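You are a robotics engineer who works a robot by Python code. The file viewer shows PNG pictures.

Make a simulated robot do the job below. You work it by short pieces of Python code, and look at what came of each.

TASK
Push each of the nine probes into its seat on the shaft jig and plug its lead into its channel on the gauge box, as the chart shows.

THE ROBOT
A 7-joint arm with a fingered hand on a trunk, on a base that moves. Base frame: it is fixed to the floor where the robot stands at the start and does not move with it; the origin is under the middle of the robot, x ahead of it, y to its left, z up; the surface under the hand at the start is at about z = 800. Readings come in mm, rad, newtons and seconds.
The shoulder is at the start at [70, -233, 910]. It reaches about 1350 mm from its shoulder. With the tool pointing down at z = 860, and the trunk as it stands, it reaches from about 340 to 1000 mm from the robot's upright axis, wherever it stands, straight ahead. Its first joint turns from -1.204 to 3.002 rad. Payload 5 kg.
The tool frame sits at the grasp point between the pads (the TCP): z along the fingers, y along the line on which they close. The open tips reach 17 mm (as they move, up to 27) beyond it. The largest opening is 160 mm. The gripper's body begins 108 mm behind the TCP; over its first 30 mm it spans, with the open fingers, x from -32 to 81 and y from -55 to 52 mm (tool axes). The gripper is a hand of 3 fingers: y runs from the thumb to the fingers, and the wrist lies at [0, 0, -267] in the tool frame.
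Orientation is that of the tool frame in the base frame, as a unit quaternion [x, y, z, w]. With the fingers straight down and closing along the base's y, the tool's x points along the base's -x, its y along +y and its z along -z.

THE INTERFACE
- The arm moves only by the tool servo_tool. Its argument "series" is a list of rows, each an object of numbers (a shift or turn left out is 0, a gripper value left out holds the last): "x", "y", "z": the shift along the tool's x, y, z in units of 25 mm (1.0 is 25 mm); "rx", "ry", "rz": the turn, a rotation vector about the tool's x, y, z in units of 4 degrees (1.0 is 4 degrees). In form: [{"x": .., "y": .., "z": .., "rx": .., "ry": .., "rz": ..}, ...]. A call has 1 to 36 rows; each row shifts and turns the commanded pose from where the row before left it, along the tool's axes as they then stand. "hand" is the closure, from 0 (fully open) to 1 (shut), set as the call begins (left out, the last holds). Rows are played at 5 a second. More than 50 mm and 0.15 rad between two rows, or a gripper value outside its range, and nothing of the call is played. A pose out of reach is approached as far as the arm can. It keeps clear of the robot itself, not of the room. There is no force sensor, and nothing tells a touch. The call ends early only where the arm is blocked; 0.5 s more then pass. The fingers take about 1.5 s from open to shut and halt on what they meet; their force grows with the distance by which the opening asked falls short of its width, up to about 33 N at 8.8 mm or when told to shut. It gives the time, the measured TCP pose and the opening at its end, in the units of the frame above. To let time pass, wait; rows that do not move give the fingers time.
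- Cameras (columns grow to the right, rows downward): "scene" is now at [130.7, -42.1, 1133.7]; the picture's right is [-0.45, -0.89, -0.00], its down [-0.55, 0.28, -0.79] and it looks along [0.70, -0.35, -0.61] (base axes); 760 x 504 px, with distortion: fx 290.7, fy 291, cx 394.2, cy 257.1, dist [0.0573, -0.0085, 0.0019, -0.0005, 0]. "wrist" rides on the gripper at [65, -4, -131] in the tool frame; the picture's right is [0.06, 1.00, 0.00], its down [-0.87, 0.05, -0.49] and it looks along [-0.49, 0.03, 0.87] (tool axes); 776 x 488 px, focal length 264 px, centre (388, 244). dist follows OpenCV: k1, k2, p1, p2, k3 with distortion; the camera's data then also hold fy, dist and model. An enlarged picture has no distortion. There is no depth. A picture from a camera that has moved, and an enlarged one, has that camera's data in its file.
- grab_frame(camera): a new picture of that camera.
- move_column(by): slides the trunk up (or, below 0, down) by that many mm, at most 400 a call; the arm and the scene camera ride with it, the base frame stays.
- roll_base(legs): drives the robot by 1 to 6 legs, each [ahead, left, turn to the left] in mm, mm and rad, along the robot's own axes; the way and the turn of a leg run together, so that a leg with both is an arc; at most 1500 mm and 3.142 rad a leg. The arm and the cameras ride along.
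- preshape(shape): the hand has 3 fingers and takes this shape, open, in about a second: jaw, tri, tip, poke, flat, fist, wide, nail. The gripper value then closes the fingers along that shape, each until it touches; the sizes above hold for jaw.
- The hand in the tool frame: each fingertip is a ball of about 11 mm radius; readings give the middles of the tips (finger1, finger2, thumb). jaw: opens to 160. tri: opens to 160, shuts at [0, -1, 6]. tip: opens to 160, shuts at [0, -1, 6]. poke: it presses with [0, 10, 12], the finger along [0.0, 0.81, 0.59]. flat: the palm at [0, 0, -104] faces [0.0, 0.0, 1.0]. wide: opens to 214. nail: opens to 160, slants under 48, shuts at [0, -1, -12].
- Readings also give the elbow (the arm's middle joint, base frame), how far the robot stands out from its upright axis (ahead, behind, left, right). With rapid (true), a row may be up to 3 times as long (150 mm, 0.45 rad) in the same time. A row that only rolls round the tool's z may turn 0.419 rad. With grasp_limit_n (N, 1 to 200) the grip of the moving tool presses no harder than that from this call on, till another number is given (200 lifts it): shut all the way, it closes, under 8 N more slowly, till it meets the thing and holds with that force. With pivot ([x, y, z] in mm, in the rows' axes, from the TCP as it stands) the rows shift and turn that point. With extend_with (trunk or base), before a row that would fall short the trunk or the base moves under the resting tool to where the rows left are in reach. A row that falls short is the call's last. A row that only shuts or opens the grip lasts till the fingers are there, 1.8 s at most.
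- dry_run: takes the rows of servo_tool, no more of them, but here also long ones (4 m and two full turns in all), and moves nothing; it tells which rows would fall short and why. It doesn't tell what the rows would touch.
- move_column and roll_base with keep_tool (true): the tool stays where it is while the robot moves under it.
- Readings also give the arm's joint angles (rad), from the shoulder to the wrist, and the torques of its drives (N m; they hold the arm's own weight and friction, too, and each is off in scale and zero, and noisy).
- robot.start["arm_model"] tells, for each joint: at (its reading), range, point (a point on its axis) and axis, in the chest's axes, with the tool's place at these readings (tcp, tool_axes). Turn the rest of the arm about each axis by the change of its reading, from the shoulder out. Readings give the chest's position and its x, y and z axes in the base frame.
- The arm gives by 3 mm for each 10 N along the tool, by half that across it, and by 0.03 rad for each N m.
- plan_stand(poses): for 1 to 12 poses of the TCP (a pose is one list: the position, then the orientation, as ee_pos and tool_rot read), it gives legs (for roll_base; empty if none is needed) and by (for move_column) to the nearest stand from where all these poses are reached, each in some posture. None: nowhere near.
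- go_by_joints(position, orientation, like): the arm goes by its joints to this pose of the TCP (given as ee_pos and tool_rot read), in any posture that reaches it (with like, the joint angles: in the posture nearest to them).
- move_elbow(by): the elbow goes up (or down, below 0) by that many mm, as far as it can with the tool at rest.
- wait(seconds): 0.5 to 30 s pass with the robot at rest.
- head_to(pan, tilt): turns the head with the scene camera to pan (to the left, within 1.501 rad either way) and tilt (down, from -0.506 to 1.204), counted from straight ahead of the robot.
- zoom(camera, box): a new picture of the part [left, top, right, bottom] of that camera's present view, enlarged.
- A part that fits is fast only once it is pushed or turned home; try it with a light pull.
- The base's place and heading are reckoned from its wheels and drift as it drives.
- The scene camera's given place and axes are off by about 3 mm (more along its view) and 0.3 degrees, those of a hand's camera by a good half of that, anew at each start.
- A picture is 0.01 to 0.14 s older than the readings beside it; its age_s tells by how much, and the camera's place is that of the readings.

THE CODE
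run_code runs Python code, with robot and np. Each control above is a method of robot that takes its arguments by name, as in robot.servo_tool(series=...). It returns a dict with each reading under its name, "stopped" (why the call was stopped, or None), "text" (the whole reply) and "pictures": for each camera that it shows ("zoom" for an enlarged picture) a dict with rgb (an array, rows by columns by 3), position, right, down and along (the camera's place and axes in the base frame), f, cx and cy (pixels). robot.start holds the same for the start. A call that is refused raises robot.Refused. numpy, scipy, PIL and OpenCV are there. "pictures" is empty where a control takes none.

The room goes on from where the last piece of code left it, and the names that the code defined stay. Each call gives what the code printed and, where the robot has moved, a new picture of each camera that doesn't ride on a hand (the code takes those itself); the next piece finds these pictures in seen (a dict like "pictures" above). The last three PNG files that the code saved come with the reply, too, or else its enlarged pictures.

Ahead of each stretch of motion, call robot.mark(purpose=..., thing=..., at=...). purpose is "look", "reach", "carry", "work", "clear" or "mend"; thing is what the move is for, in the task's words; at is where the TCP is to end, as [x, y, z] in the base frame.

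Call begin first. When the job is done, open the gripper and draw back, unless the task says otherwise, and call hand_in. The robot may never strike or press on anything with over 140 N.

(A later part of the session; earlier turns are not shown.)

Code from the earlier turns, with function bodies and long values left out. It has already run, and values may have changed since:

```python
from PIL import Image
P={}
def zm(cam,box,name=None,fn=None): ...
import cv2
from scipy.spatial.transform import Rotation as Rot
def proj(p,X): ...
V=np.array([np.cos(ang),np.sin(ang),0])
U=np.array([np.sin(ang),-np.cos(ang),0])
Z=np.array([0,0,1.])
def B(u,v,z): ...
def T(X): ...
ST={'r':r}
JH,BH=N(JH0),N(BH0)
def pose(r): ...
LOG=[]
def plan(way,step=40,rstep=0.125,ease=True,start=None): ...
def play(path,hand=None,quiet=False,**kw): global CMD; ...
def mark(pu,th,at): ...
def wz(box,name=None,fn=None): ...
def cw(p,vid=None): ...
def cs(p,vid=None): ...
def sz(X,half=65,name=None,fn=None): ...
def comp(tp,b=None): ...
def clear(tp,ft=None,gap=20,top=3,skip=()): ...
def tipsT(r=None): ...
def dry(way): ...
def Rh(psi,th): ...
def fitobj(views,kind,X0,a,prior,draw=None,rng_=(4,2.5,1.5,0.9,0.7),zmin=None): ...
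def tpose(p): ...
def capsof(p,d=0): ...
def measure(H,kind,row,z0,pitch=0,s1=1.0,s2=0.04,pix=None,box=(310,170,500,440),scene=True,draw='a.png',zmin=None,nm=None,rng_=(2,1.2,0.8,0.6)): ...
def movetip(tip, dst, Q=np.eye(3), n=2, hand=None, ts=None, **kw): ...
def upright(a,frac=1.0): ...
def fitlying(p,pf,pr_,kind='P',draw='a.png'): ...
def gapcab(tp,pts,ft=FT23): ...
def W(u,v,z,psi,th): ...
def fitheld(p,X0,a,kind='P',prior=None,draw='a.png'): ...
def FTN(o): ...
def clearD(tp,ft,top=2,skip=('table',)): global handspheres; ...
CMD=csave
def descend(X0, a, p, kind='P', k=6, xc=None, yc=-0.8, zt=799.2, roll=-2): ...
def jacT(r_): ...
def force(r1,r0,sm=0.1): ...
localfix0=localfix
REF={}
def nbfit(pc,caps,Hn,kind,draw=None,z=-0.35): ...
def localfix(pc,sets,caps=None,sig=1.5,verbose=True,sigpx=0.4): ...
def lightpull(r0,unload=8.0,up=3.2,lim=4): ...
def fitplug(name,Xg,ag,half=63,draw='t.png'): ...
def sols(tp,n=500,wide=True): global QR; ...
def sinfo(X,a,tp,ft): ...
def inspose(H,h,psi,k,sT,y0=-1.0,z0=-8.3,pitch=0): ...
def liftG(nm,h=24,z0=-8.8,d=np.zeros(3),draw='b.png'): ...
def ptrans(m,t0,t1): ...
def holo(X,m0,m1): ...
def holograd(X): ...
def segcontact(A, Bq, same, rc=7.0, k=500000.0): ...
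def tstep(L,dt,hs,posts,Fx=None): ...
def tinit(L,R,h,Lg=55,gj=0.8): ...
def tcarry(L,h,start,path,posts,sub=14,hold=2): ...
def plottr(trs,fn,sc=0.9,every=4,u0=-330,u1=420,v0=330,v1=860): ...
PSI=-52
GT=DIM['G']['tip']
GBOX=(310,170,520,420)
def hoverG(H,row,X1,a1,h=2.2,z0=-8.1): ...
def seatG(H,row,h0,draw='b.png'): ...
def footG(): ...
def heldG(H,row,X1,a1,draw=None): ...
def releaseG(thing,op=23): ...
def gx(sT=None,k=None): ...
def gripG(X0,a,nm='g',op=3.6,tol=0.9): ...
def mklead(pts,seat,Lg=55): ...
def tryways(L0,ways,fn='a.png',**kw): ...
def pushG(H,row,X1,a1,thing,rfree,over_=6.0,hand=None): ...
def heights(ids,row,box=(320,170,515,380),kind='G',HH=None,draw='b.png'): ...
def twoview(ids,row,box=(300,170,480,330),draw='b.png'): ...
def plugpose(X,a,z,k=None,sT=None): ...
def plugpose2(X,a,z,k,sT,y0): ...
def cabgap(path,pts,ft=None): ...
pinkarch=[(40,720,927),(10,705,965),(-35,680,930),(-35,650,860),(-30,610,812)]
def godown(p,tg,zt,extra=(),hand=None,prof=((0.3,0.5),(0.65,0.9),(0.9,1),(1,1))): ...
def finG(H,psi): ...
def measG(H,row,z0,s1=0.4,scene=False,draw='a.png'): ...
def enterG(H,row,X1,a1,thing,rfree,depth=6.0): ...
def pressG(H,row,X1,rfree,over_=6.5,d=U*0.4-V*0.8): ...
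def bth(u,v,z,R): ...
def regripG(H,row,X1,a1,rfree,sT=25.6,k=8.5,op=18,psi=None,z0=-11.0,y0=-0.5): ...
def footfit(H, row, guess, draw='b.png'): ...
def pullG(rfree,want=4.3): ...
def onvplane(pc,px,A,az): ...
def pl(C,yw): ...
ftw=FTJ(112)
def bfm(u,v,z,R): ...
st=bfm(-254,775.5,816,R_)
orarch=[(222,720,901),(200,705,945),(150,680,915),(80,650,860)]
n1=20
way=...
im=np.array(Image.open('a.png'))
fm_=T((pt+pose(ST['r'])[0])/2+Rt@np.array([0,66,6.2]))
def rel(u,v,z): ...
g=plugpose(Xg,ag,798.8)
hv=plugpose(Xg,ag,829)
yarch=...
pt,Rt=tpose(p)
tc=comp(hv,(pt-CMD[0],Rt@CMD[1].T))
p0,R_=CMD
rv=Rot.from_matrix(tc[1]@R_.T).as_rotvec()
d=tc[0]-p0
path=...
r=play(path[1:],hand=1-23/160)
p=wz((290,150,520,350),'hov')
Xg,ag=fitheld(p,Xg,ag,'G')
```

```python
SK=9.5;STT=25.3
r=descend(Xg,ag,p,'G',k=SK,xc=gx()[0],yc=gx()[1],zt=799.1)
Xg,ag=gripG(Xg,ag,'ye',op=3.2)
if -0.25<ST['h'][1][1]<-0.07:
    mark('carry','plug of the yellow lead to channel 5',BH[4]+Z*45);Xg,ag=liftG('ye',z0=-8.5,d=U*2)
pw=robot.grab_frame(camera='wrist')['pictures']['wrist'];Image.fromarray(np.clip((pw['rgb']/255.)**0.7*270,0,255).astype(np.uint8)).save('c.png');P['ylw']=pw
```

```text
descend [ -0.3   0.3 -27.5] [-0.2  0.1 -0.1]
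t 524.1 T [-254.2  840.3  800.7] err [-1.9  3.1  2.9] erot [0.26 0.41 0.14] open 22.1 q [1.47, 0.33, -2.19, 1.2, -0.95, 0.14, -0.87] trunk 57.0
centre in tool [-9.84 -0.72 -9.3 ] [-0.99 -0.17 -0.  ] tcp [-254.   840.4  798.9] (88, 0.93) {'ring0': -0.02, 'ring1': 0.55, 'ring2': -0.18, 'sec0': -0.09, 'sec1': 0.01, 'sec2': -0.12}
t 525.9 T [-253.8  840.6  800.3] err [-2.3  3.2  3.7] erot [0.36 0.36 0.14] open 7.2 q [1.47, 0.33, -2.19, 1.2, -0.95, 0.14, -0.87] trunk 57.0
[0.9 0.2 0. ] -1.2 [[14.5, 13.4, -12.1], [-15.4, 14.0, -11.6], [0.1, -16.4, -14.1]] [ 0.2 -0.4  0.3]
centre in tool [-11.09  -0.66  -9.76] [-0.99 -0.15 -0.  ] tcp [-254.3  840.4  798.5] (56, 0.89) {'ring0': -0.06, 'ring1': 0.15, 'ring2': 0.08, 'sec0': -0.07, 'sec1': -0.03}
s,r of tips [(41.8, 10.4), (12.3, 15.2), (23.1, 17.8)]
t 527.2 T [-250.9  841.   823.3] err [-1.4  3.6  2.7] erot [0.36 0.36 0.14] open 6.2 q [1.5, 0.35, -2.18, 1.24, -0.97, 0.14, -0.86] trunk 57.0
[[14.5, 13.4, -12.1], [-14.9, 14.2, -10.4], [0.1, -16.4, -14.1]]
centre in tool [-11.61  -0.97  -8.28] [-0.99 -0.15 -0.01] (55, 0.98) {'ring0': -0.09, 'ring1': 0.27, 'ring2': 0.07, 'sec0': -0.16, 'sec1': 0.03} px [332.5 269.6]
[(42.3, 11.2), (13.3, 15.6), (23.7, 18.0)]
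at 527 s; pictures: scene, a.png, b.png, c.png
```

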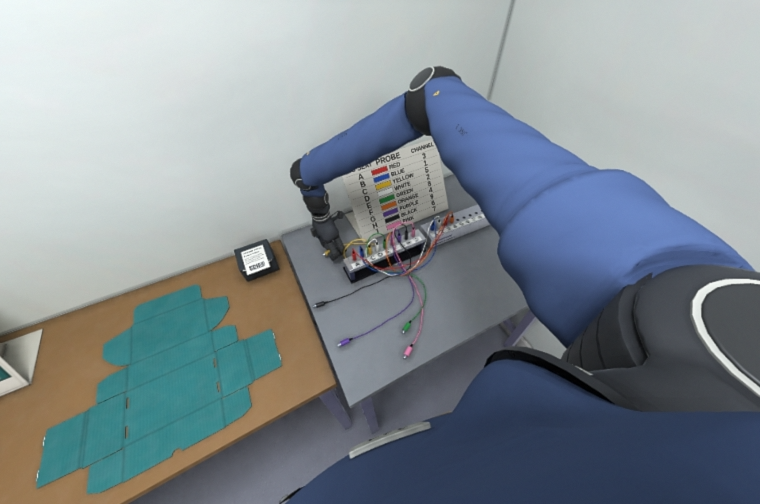

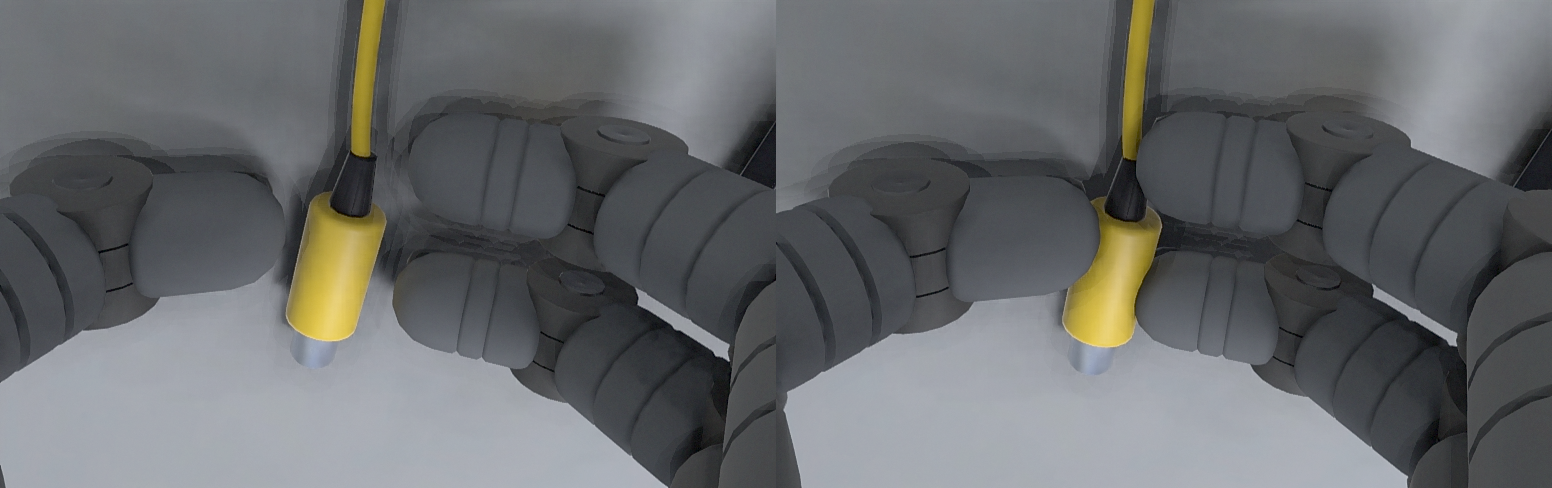

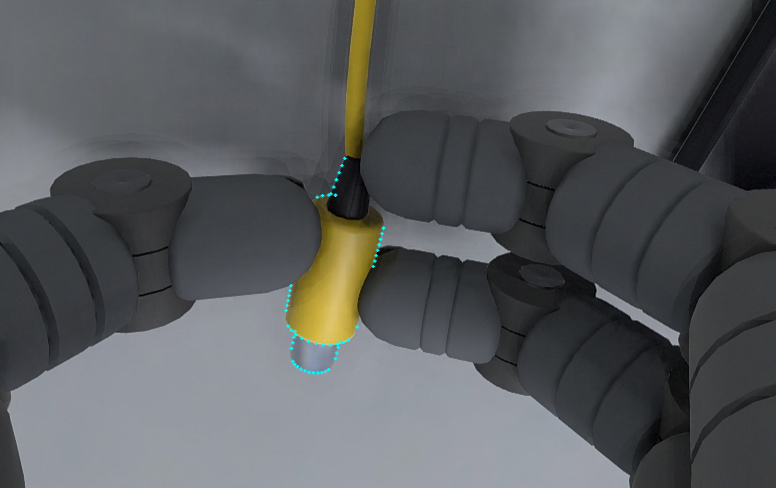

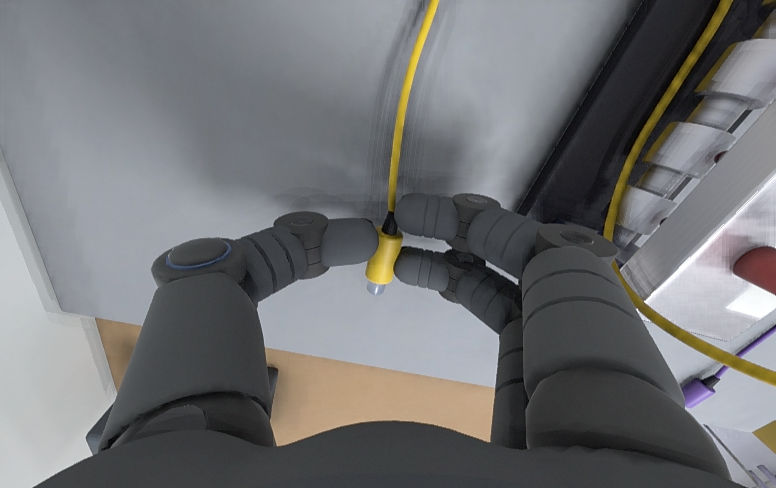

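```python
H=BH[4].copy();fin=finG(H,PSI)
posts=[T(h) for h in JH]+[T(h) for h in BH[:4]]
posts=[T(h)+[0,0,65] for h in JH[[0,1,3,4,5,6,7,8]]]+[T(h)+[0,0,55] for h in BH[:4]]
Ly=mklead(yarch+[(-170,756,815),(-120,758,811),(-80,772,804),(-66,795,803),(-82,818,803),(-112,832,803),(-160,840,803),(-200,842,805),(-236,842,828)],2)
ways={'a':[W(-250,835,900,185,0),W(-225,825,1010,155,0),W(-100,820,1050,100,5),W(60,805,1045,42,22),W(190,765,1015,-12,52),W(246,730,962,-47,83)]+fin,
'b':[W(-250,830,900,185,0),W(-220,800,1010,155,0),W(-100,780,1060,100,5),W(60,765,1055,42,22),W(190,745,1020,-12,52),W(246,727,962,-47,83)]+fin}
tryways(Ly,ways,every=4,v0=600,v1=900)
```

```text
len 566.0
a 37 twist -180.0 hand gap [52, 50, 47, 45, 43, 41, 40, 38, 40, 43, 43, 43] ten 12.4 (19.0, '4', 'thtip')
b 37 twist -129.0 hand gap [52, 50, 48, 46, 44, 42, 40, 40, 43, 47, 46, 46] ten 12.6 (19.0, '4', 'thtip')
at 527 s; pictures: a.png
```

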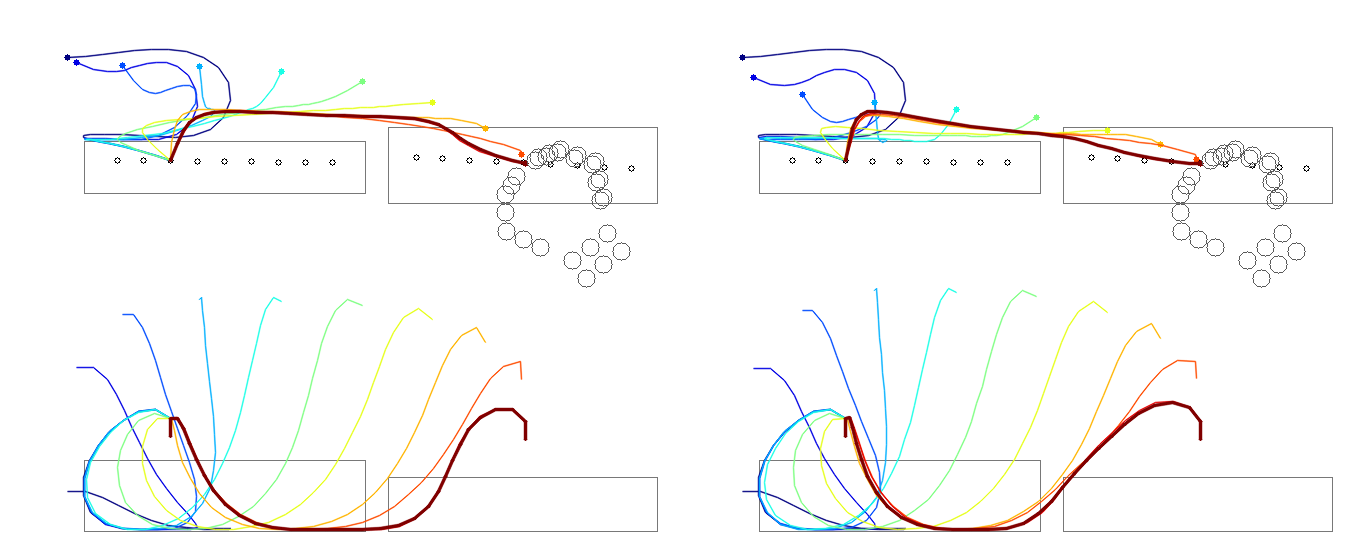

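```python
w_=[W(-252,838,900,184,0),W(-225,825,1010,153,0),W(-100,820,1050,98,6),W(60,805,1045,40,24),W(192,765,1015,-14,54),W(248,730,962,-47,84)]+fin
path=plan(w_,rstep=0.1475,step=44);print(len(path),dry(path[1::2]+[path[-1]]),min(clear(x,FTN(6),top=1)[0] for x in path[2:-1]),min(cabgap(path,orarch,FTN(6))),min(cabgap(path,pinkarch,FTN(6))),min(cabgap(path,yarch,FTN(6))))
mark('carry','plug of the yellow lead to channel 5',w_[-1][0])
r=play(path);rfree=r
row=BH[4:8]
pa=zm('scene',[330,195,510,320],'all4','c.png')
X1,a1=measure(H,'G',row,-8.0,pitch=0.0,s1=0.6,s2=0.08,box=GBOX)
print(sinfo(X1,a1,ST['tp'],r['fingertips']))
```

```text
36 every row is in reach
fingertips at the last pose, as now bent (base frame): [[590.0, -493.0, 923.0], [593.0, -498.0, 893.0], [580.0, -469.0, 904.0]] (20.0, '4', 'thtip') 14.0 125.8 13.2
t 535.6 T [246.7 726.3 905.9] err [-1.9  2.4 -0.5] erot [0.21 0.5  0.05] open 5.0 q [0.07, 1.01, -0.46, 1.1, 0.04, 1.01, 2.37] trunk 57.0
holes 3 cam shift [-1.4   0.26  1.95] res px 0.12 rad [5.44 5.51 5.53]
holes 2 cam shift [-0.    0.23  0.18] res px 0.04 rad [5.26 5.43]
(53, 0.83) tool [-25.6   -3.54  -9.19] [-0.99 -0.14 -0.09] tip-hole [-0.7  -0.69  8.57] axis [ 0.04 -0.06 -1.  ] {'ring0': -0.17, 'ring2': 0.33, 'sec0': -0.23, 'sec1': 0.04}
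(82, 0.83) tool [-25.59  -3.58  -9.53] [-0.98 -0.15 -0.14] tip-hole [-0.27 -1.38  8.62] axis [ 0.07 -0.1  -0.99] {'ring0': -0.12, 'ring2': 0.02, 'sec0': -0.2, 'sec1': 0.02}
[(41.4, 12.6), (13.0, 16.2), (23.2, 17.1)]
at 536 s; pictures: scene, c.png, a.png
```

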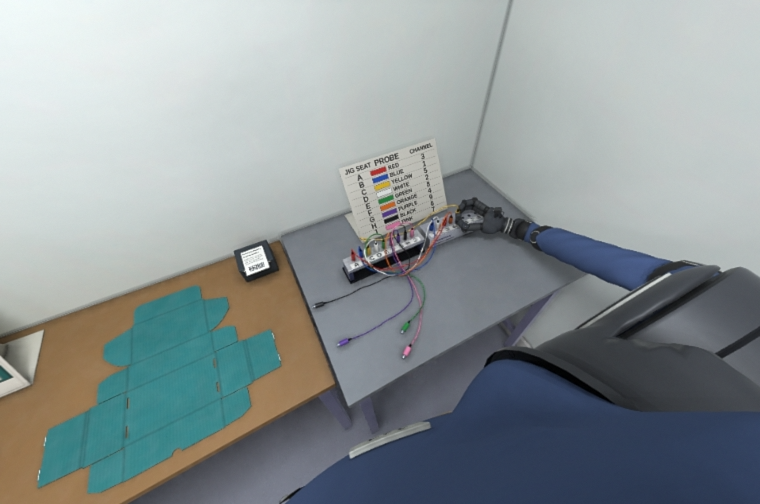

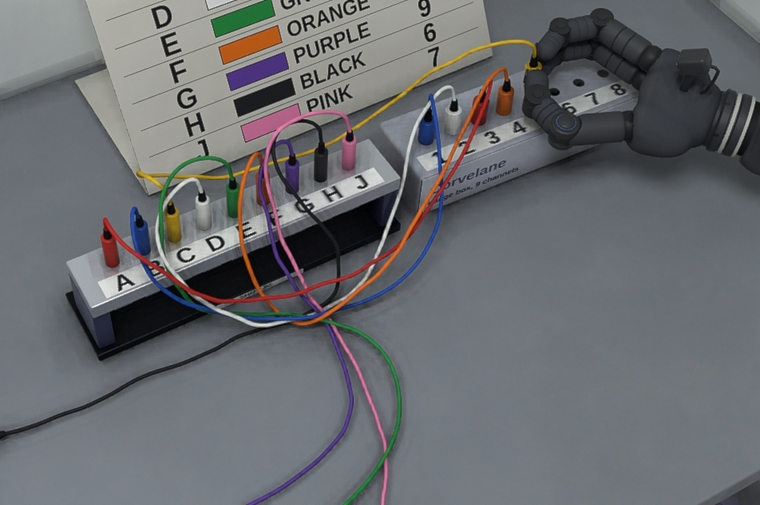

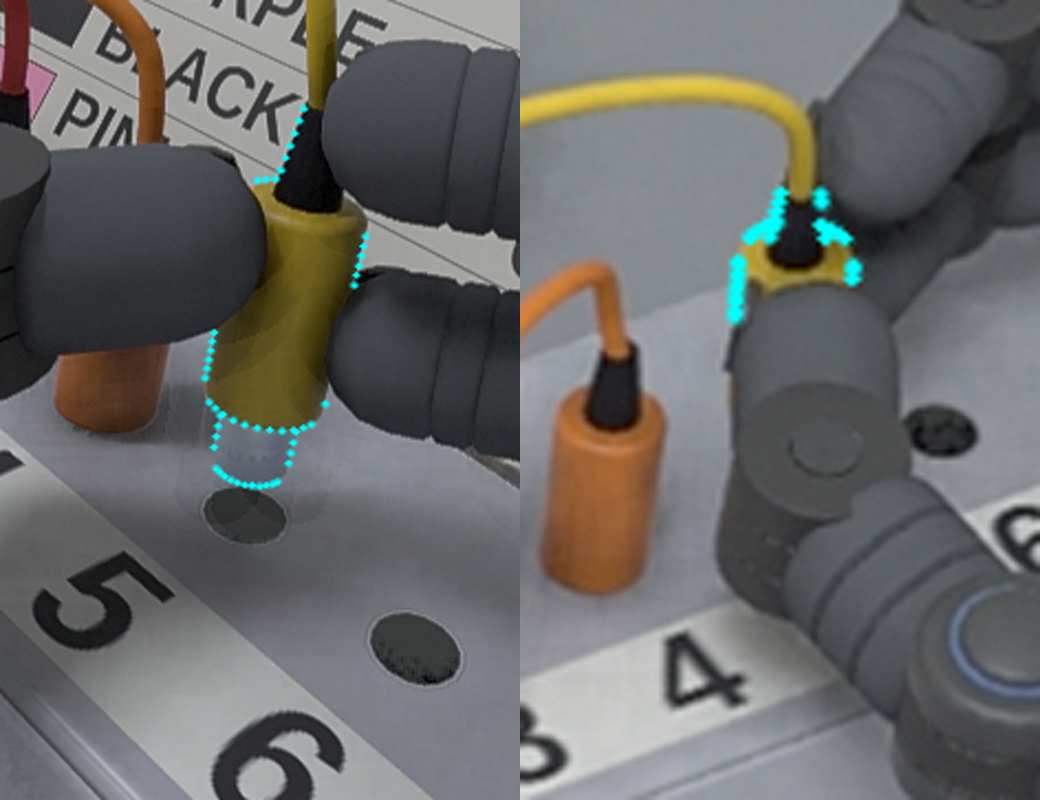

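```python
Rlevel=CMD[1].copy();tip=X1+a1*GT
r=movetip(tip,H+Z*1.8-V*1.2,upright(a1,0.68),n=2);rfree=r
row=BH[5:8]
X1,a1=measure(H,'G',row,-8.0,pitch=-0.12,s1=0.6,s2=0.05,box=GBOX);print(sinfo(X1,a1,ST['tp'],r['fingertips']),clearD(ST['tp'],r['fingertips']),clear(ST['tp'],r['fingertips'],top=3))
```

```text
t 536.9 T [248.9 724.8 899.7] err [-1.7  3.1 -0.6] erot [ 0.13  0.27 -0.19] open 5.0 q [0.08, 0.96, -0.43, 1.03, 0.07, 1.09, 2.36] trunk 57.0
holes 2 cam shift [-2.6   0.11  1.12] res px 0.05 rad [5.46 5.5 ]
holes 2 cam shift [-0.06  0.23  0.1 ] res px 0.08 rad [5.35 5.33]
(53, 0.89) tool [-25.4   -3.51  -9.76] [-0.98 -0.14 -0.14] tip-hole [ 0.04 -0.44  2.44] axis [ 0.03 -0.03 -1.  ] {'ring0': -0.1, 'ring2': 0.09, 'sec0': -0.21, 'sec1': -0.07}
(87, 0.79) tool [-25.5   -3.54  -9.69] [-0.98 -0.15 -0.14] tip-hole [-0.   -0.42  2.35] axis [ 0.03 -0.03 -1.  ] {'ring0': -0.1, 'ring2': 0.06, 'sec0': -0.21, 'sec1': -0.0}
[(41.4, 12.5), (12.9, 16.2), (23.2, 17.1)] [(7.5, '4', 'thtip'), (8.1, 'box', 'palm')] [(7.5, '4', 'thtip'), (8.1, 'box', 'palm'), (18.4, 'table', 'wrist')]
at 537 s; pictures: scene, a.png
```

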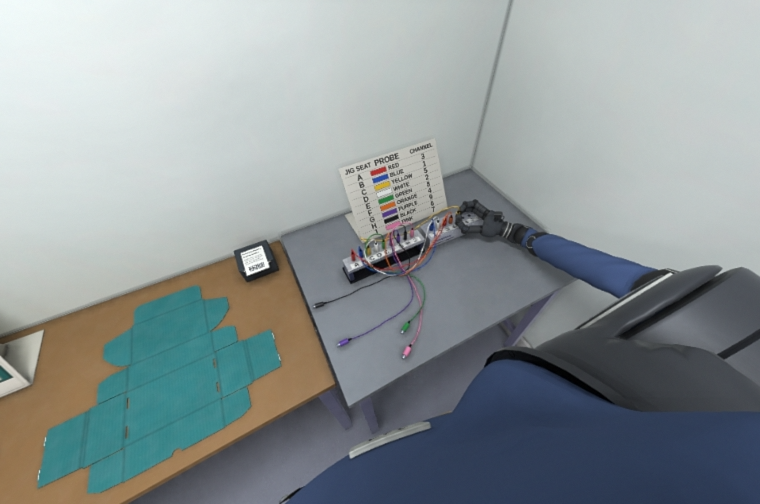

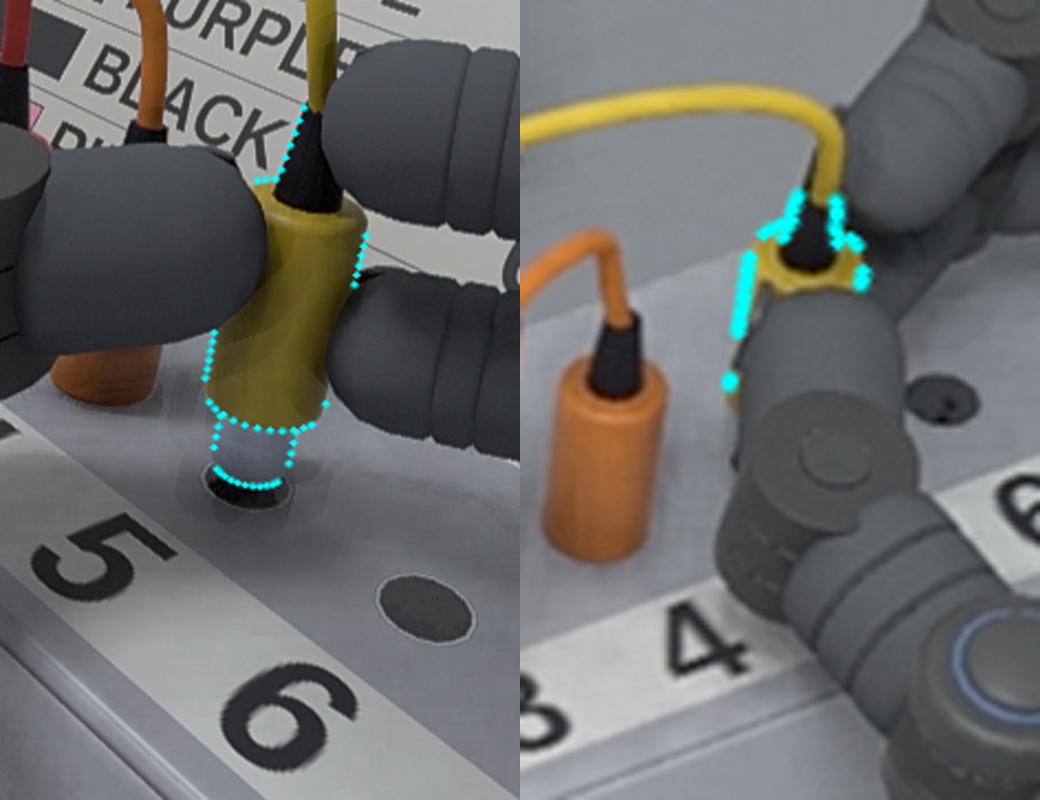

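```python
def enterlevel(H,row,X1,a1,thing,rfree,Rlevel,d1=5.5,d2=4.0):
    tip=X1+a1*GT;d=H-tip;h0=-d[2];d[2]=0;p0,R_=CMD;pt,Rt=ST['tp']
    assert np.linalg.norm(d)<1.8 and np.linalg.norm(a1[:2])<0.06 and h0>0.2,'off'
    mark('work',thing,pt+d-Z*(h0+GT))
    path=[(p0+d-Z*z_,R_) for z_ in (0.5,h0+2.0,h0+d1)]
    pin_=X1-a1*17+d-Z*(h0+d1);pt2=pt+d-Z*(h0+d1);dst=np.r_[H[:2],pin_[2]-d2];rv=Rot.from_matrix(Rlevel@R_.T).as_rotvec();n=3 if np.linalg.norm(rv)>0.03 else 1
    for t in (np.arange(n)+1)/n:
        Qi=Rot.from_rotvec(rv*t).as_matrix();path.append((path[2][0]+(pin_+(dst-pin_)*t+Qi@(pt2-pin_))-pt2,Qi@R_))
    r=play(path);print(force(r,rfree)[0],r['fingertips'])
    return footfit(H,row,(2.5,4,5.5,7,9))
X1,a1=enterlevel(H,row,X1,a1,'push plug of the yellow lead into channel 5',rfree,Rlevel)
```

```text
t 538.5 T [248.6 724.9 889. ] err [-2.3  3.   1.1] erot [ 0.45  0.45 -0.26] open 5.0 q [0.08, 0.99, -0.47, 1.06, 0.04, 1.03, 2.35] trunk 57.0
[ 0.5 -0.2 -7.8] [[14.9, 11.5, -12.6], [-14.9, 14.2, -10.4], [0.4, -15.7, -12.8]]
holes 2 cam shift [-2.89  1.08  0.2 ] res px 0.18 rad [5.53 5.53]
[(30.6, 1.9), (31.0, 5.1), (32.0, 5.1), (32.0, 5.1), (24.8, 9.6)]
gap [-0.27 -0.07  5.14] axis [ 0.03  0.01 -1.  ] (36, 0.86) tool [-24.2  -2.8  -8. ] [-0.99 -0.11 -0.04] [(40.3, 11.6), (11.1, 16.1), (22.8, 16.6)] [(5.6, 'box', 'f2tip'), (5.8, '4', 'thtip')]
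at 538 s; pictures: scene, a.png
```

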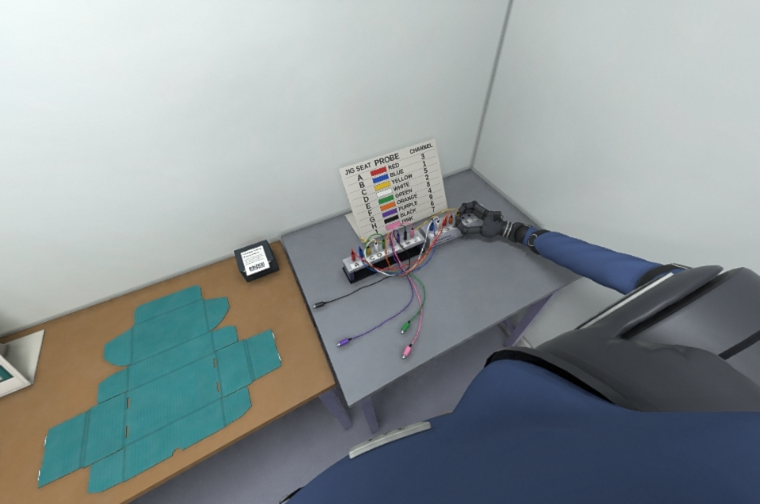

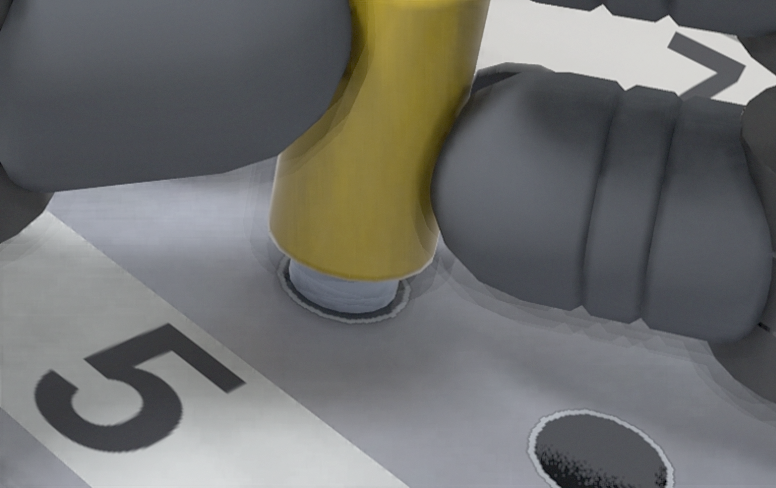

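```python
def lean(H,row,X1,a1,draw='b.png'):
    p=wz((325,170,515,380));pc,dw=localfix(cw(p),[(row,5.65)],capsof(p),sig=1.5) if len(row) or REF.get('on') else (cw(p),0*Z);caps=capsof(p,dw);pt,Rt=tpose(p);pt=pt+dw
    sp=sz(H+Z*10,63);sl,ds=localfix0(cs(sp,'s2'),[(row,5.5)],caps,sig=0.3,verbose=False)
    pr=lambda X,a:np.r_[(X-a*(X[2]-H[2]+3)/a[2]-H)[:2]/0.35,a[:2]/0.06]
    X1,a1,q=fitobj([(pc,caps),(sl,caps)],'G',X1,a1,pr,draw,rng_=(1.8,1.2,0.9,0.6),zmin=H[2]-1.0);ST['tp']=(pt,Rt);ft=ST['r']['fingertips']
    print('lean: gap',T(X1-H).round(2),'axis',T(a1).round(3),'pinch off',T(X1-a1*20-H)[:2].round(2),q,'tool',(Rt.T@(X1-pt)).round(1),(Rt.T@a1).round(3),sinfo(X1,a1,(pt,Rt),ft),clearD((pt,Rt),ft))
    if draw:
        im=np.array(Image.open(draw));outs=[];x0=0
        for pc_,k in ((pc,2.2),(sl,4.5)):
            uv=proj(pc_,X1-a1*12)[0];w_=int(260/k);h_=int(300/k);pad=np.pad(im[:,x0:x0+pc_['rgb'].shape[1]],((h_,h_),(w_,w_),(0,0)));outs.append(cv2.resize(pad[int(uv[1]):int(uv[1])+2*h_,int(uv[0]):int(uv[0])+2*w_],(520,600),interpolation=cv2.INTER_CUBIC));x0+=pc_['rgb'].shape[1]
        Image.fromarray(np.hstack(outs)).save(draw)
    return X1,a1
def shut():
    r=robot.servo_tool(series=[{}],hand=1.0,grasp_limit_n=200);ST['r']=r;LOG.append((CMD[0],CMD[1],r));print(r['clock'],r['opening'],r['fingertips']);return r
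X1,a1,r0=regripG(H,row,X1,a1,rfree,sT=25.6,op=17,psi=-50.5,y0=-0.3,z0=-10.6)
assert X1[2]-H[2]<6.5 and np.linalg.norm(a1[:2])<0.09
r=shut();X1,a1=lean(H,row,X1,a1)
```

```text
regrip [-1.2  3.   4. ] [-0.9 -1.1  1.8] [(2.9, '4', 'thtip'), (7.4, 'box', 'palm')] [(1.2, 'box', 'f2tip'), (4.1, '4', 'thtip'), (29.7, '3', 'thd')]
t 539.6 T [248.7 727.4 891.5] err [-1.   2.5 -0.4] erot [ 0.25  0.53 -0.15] open 16.2 q [0.12, 1.01, -0.51, 1.05, 0.01, 1.04, 2.34] trunk 57.0
holes 2 cam shift [-1.56  0.59 -0.86] res px 0.33 rad [5.62 5.67]
gap [-0.29  0.07  4.56] axis [ 0.02 -0.02 -1.  ] (69, 0.86) tool [-25.8  -5.   -8.2] [-0.99 -0.15 -0.03] [(43.3, 18.0), (13.9, 22.4), (22.6, 20.7)] [(5.4, '4', 'thtip'), (7.4, 'box', 'f2tip')]
540.7 6.9 [[15.2, 11.3, -12.2], [-15.4, 12.8, -11.2], [0.4, -17.9, -13.0]]
holes 2 cam shift [-1.89 -0.16  1.14] res px 0.2 rad [5.51 5.53]
lean: gap [-0.49  0.31  4.6 ] axis [ 0.07 -0.04 -1.  ] pinch off [-1.8   1.16] (72, 0.81) tool [-25.8  -4.6  -8.6] [-0.99 -0.12 -0.07] [(42.3, 12.5), (12.3, 16.3), (24.0, 17.6)] [(4.9, '4', 'thtip'), (6.4, 'box', 'f2tip')]
at 541 s; pictures: scene, b.png
```

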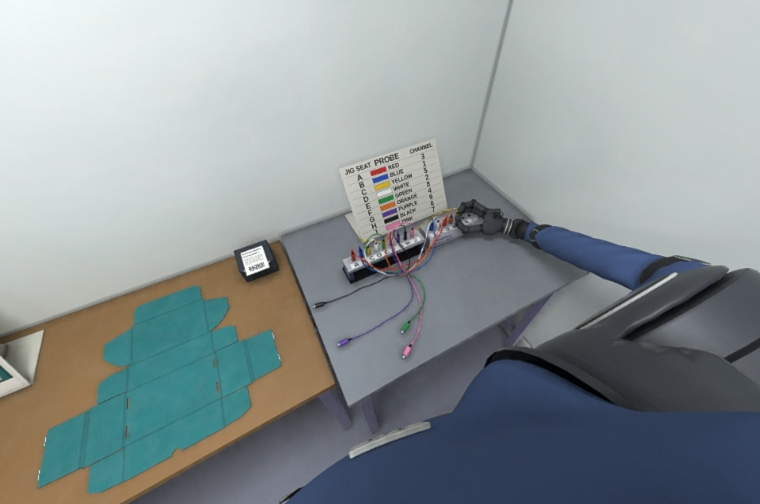

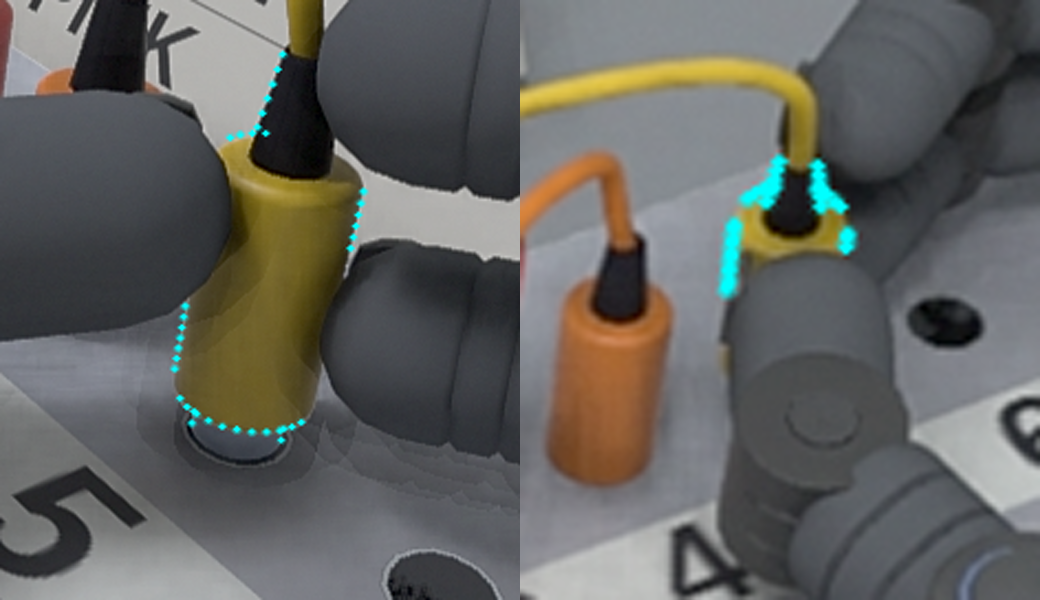

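```python
p0,R_=CMD;d=U*2.0-V*1.6
r=play([(p0+d*0.9-Z*0.5,R_),(p0+d-Z*3,R_),(p0+d-V*0.3-Z*5.6,R_),(p0+d-V*0.6-Z*8.3,R_)]);print(force(r,r0)[0],r['fingertips'])
X1,a1=footfit(H,row,(0,1.5,3,4.6));X1,a1=lean(H,row,X1,a1)
```

```text
t 541.9 T [249.1 726.1 886.9] err [-2.6  3.4  3.3] erot [ 0.33  0.39 -0.16] open 4.3 q [0.12, 1.0, -0.52, 1.03, 0.0, 1.05, 2.33] trunk 57.0
[ 2.1  1.7 -8.6] [[14.1, 10.6, -12.2], [-15.5, 12.6, -12.1], [0.4, -17.9, -13.0]]
holes 2 cam shift [-1.52  0.93  0.52] res px 0.06 rad [5.54 5.55]
[(24.7, 1.8), (24.0, 1.8), (28.9, 4.8), (27.9, 4.8)]
gap [-0.22 -0.07  4.78] axis [ 0.04  0.02 -1.  ] (32, 0.75) tool [-22.3  -4.2  -6.6] [-0.99 -0.11 -0.01] [(37.8, 12.3), (8.6, 16.9), (21.0, 17.4)] [(2.9, 'box', 'f2tip'), (7.4, '4', 'thtip')]
holes 2 cam shift [-1.52  0.93  0.52] res px 0.06 rad [5.55 5.55]
lean: gap [-0.4   0.12  4.16] axis [ 0.07 -0.02 -1.  ] pinch off [-1.73  0.57] (75, 0.8) tool [-22.9  -4.3  -6.3] [-0.99 -0.11 -0.06] [(38.1, 13.4), (8.9, 17.2), (21.2, 17.9)] [(2.9, 'box', 'f2tip'), (7.4, '4', 'thtip')]
at 542 s; pictures: scene, a.png, b.png
```

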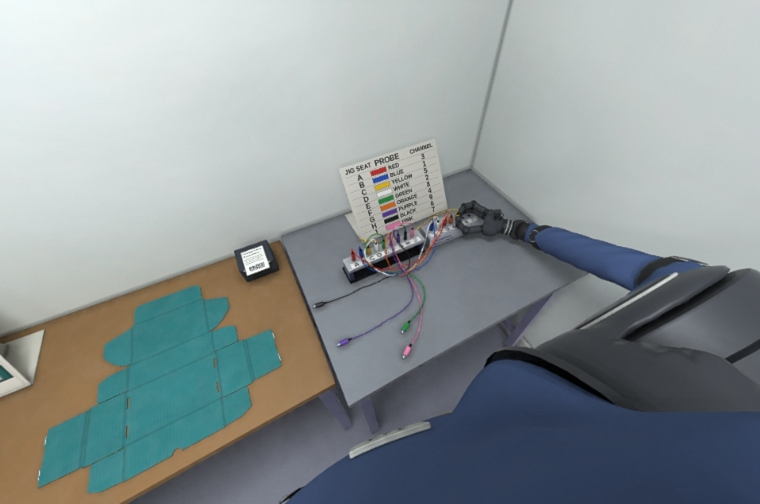

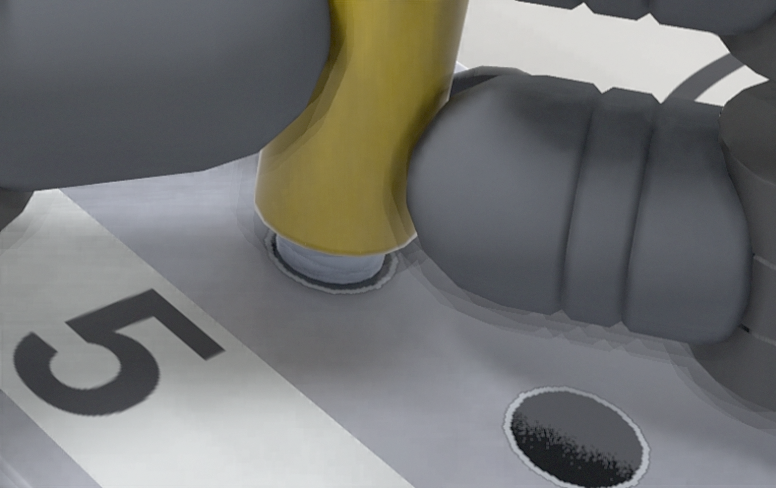

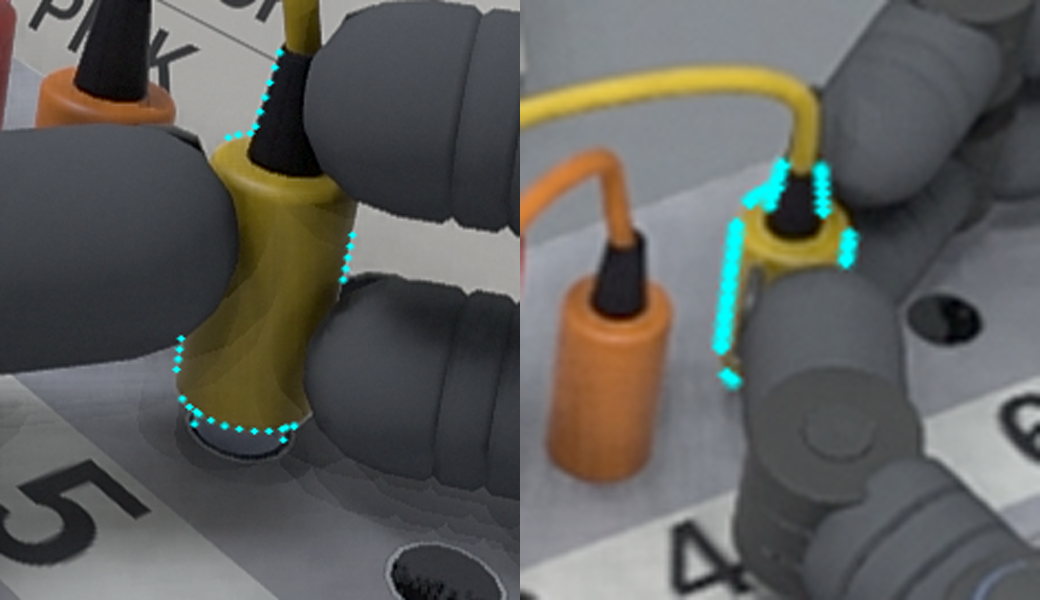

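```python
X1,a1,r0=regripG(H,row,X1,a1,r0,sT=25.6,op=16.5,psi=-50.5,y0=0.3,z0=-12.6)
X1,a1=lean(H,row,X1,a1)
def pinchpt(X1,a1):
    pt,Rt=ST['tp'];c=Rt.T@(X1-pt);al=Rt.T@a1;m=c-al*(c[0]+4)/al[0];print('axis at the pinch',m.round(1));return m
m=pinchpt(X1,a1)
```

```text
regrip [-4.4  4.   5.4] [ 0.   0.2 -0.2] [(0.8, '4', 'thtip'), (5.9, 'box', 'palm')] [(1.1, 'box', 'f2tip'), (2.0, '4', 'thtip'), (27.7, '3', 'thd')]
t 543.1 T [243.7 729.2 888.8] err [-3.6  2.6 -0.2] erot [ 0.09  0.31 -0.43] open 16.4 q [0.11, 1.01, -0.5, 1.06, 0.0, 1.03, 2.33] trunk 57.0
holes 2 cam shift [-1.03 -1.43  1.33] res px 0.1 rad [5.42 5.53]
gap [-0.38  0.03  4.43] axis [ 0.05 -0.01 -1.  ] (69, 0.81) tool [-24.8  -3.8 -11.9] [-0.99 -0.12 -0.03] [(42.1, 18.1), (12.0, 21.6), (22.7, 19.9)] [(1.3, '4', 'thtip'), (6.0, 'box', 'f2tip')]
holes 2 cam shift [-1.03 -1.43  1.34] res px 0.1 rad [5.42 5.54]
lean: gap [-0.54  0.23  3.91] axis [ 0.06 -0.03 -1.  ] pinch off [-1.75  0.77] (105, 0.79) tool [-25.3  -3.8 -11.6] [-0.99 -0.12 -0.06] [(42.6, 18.2), (12.6, 21.6), (23.1, 20.0)] [(1.3, '4', 'thtip'), (6.0, 'box', 'f2tip')]
axis at the pinch [ -4.   -1.3 -10.4]
at 543 s; pictures: scene, b.png
```

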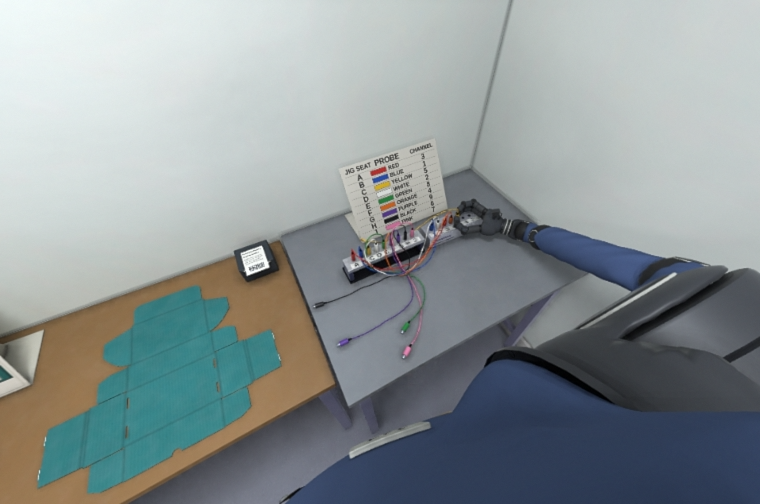

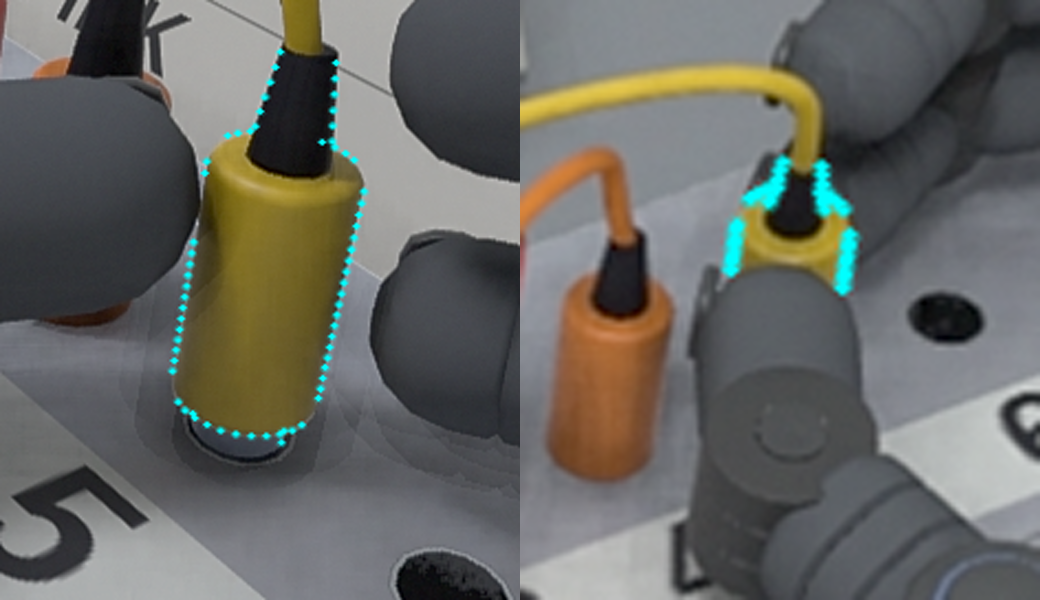

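```python
r=shut();X1,a1=lean(H,row,X1,a1,draw=None)
def pressdeep(H,row,X1,a1,r0,over_=6.3,kd=1.0):
    gap=X1[2]-H[2]+0.7;off=X1-a1*20-H-V*0.3;off[2]=0;d=-off*kd;p0,R_=CMD;tot=gap+over_;n=int(np.ceil(tot/3.0))
    path=[(p0+d-Z*0.4,R_)] if np.linalg.norm(d)>0.8 else []
    path+=[(p0+d+(U*0.3-V*0.9)*(i+1)/n-Z*tot*(i+1)/n,R_) for i in range(n)]
    r=play(path);print(T(d).round(1),force(r,r0)[0],r['fingertips'])
    X1,a1=footfit(H,row,(-0.5,1,2.5,4.5));return lean(H,row,X1,a1)
X1,a1=pressdeep(H,row,X1,a1,r0)
```

```text
544.2 8.4 [[14.9, 13.6, -12.5], [-15.3, 13.5, -12.3], [0.1, -16.2, -14.1]]
holes 2 cam shift [-1.49 -1.39  0.93] res px 0.11 rad [5.43 5.52]
lean: gap [-0.12  0.26  4.38] axis [ 0.03 -0.04 -1.  ] pinch off [-0.64  0.96] (74, 0.72) tool [-24.6  -2.7 -12.5] [-0.99 -0.15 -0.04] [(41.4, 10.4), (11.5, 14.6), (22.3, 17.2)] [(2.3, '4', 'thtip'), (4.8, 'box', 'f2tip')]
t 545.5 T [245.1 727.8 883.7] err [-3.1  2.7  6. ] erot [ 0.22  0.38 -0.26] open 7.9 q [0.13, 1.0, -0.51, 1.03, -0.0, 1.04, 2.33] trunk 57.0
[ 0.6 -0.7  0. ] [  3.2   3.8 -15.4] [[14.9, 13.6, -12.5], [-15.3, 13.5, -12.3], [0.1, -16.2, -14.1]]
holes 2 cam shift [-1.8   1.15  2.06] res px 0.08 rad [5.41 5.36]
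[(32.0, -0.4), (32.0, -0.4), (32.0, -0.4), (22.3, 3.0)]
gap [-0.05  0.02 -0.36] axis [-0.   -0.01 -1.  ] (37, 0.81) tool [-24.1  -3.  -11.5] [-0.99 -0.15 -0.01] [(41.1, 10.5), (11.3, 15.0), (21.9, 17.0)] [(-0.3, 'box', 'f2tip'), (3.7, '4', 'thtip')]
holes 2 cam shift [-1.8   1.15  2.06] res px 0.08 rad [5.41 5.36]
lean: gap [ 0.    0.02 -0.47] axis [ 0.01 -0.03 -1.  ] pinch off [-0.18  0.58] (69, 0.84) tool [-24.2  -3.  -11.5] [-0.99 -0.16 -0.03] [(41.2, 10.5), (11.4, 15.0), (21.9, 17.1)] [(-0.3, 'box', 'f2tip'), (3.7, '4', 'thtip')]
at 546 s; pictures: scene, a.png, b.png
```

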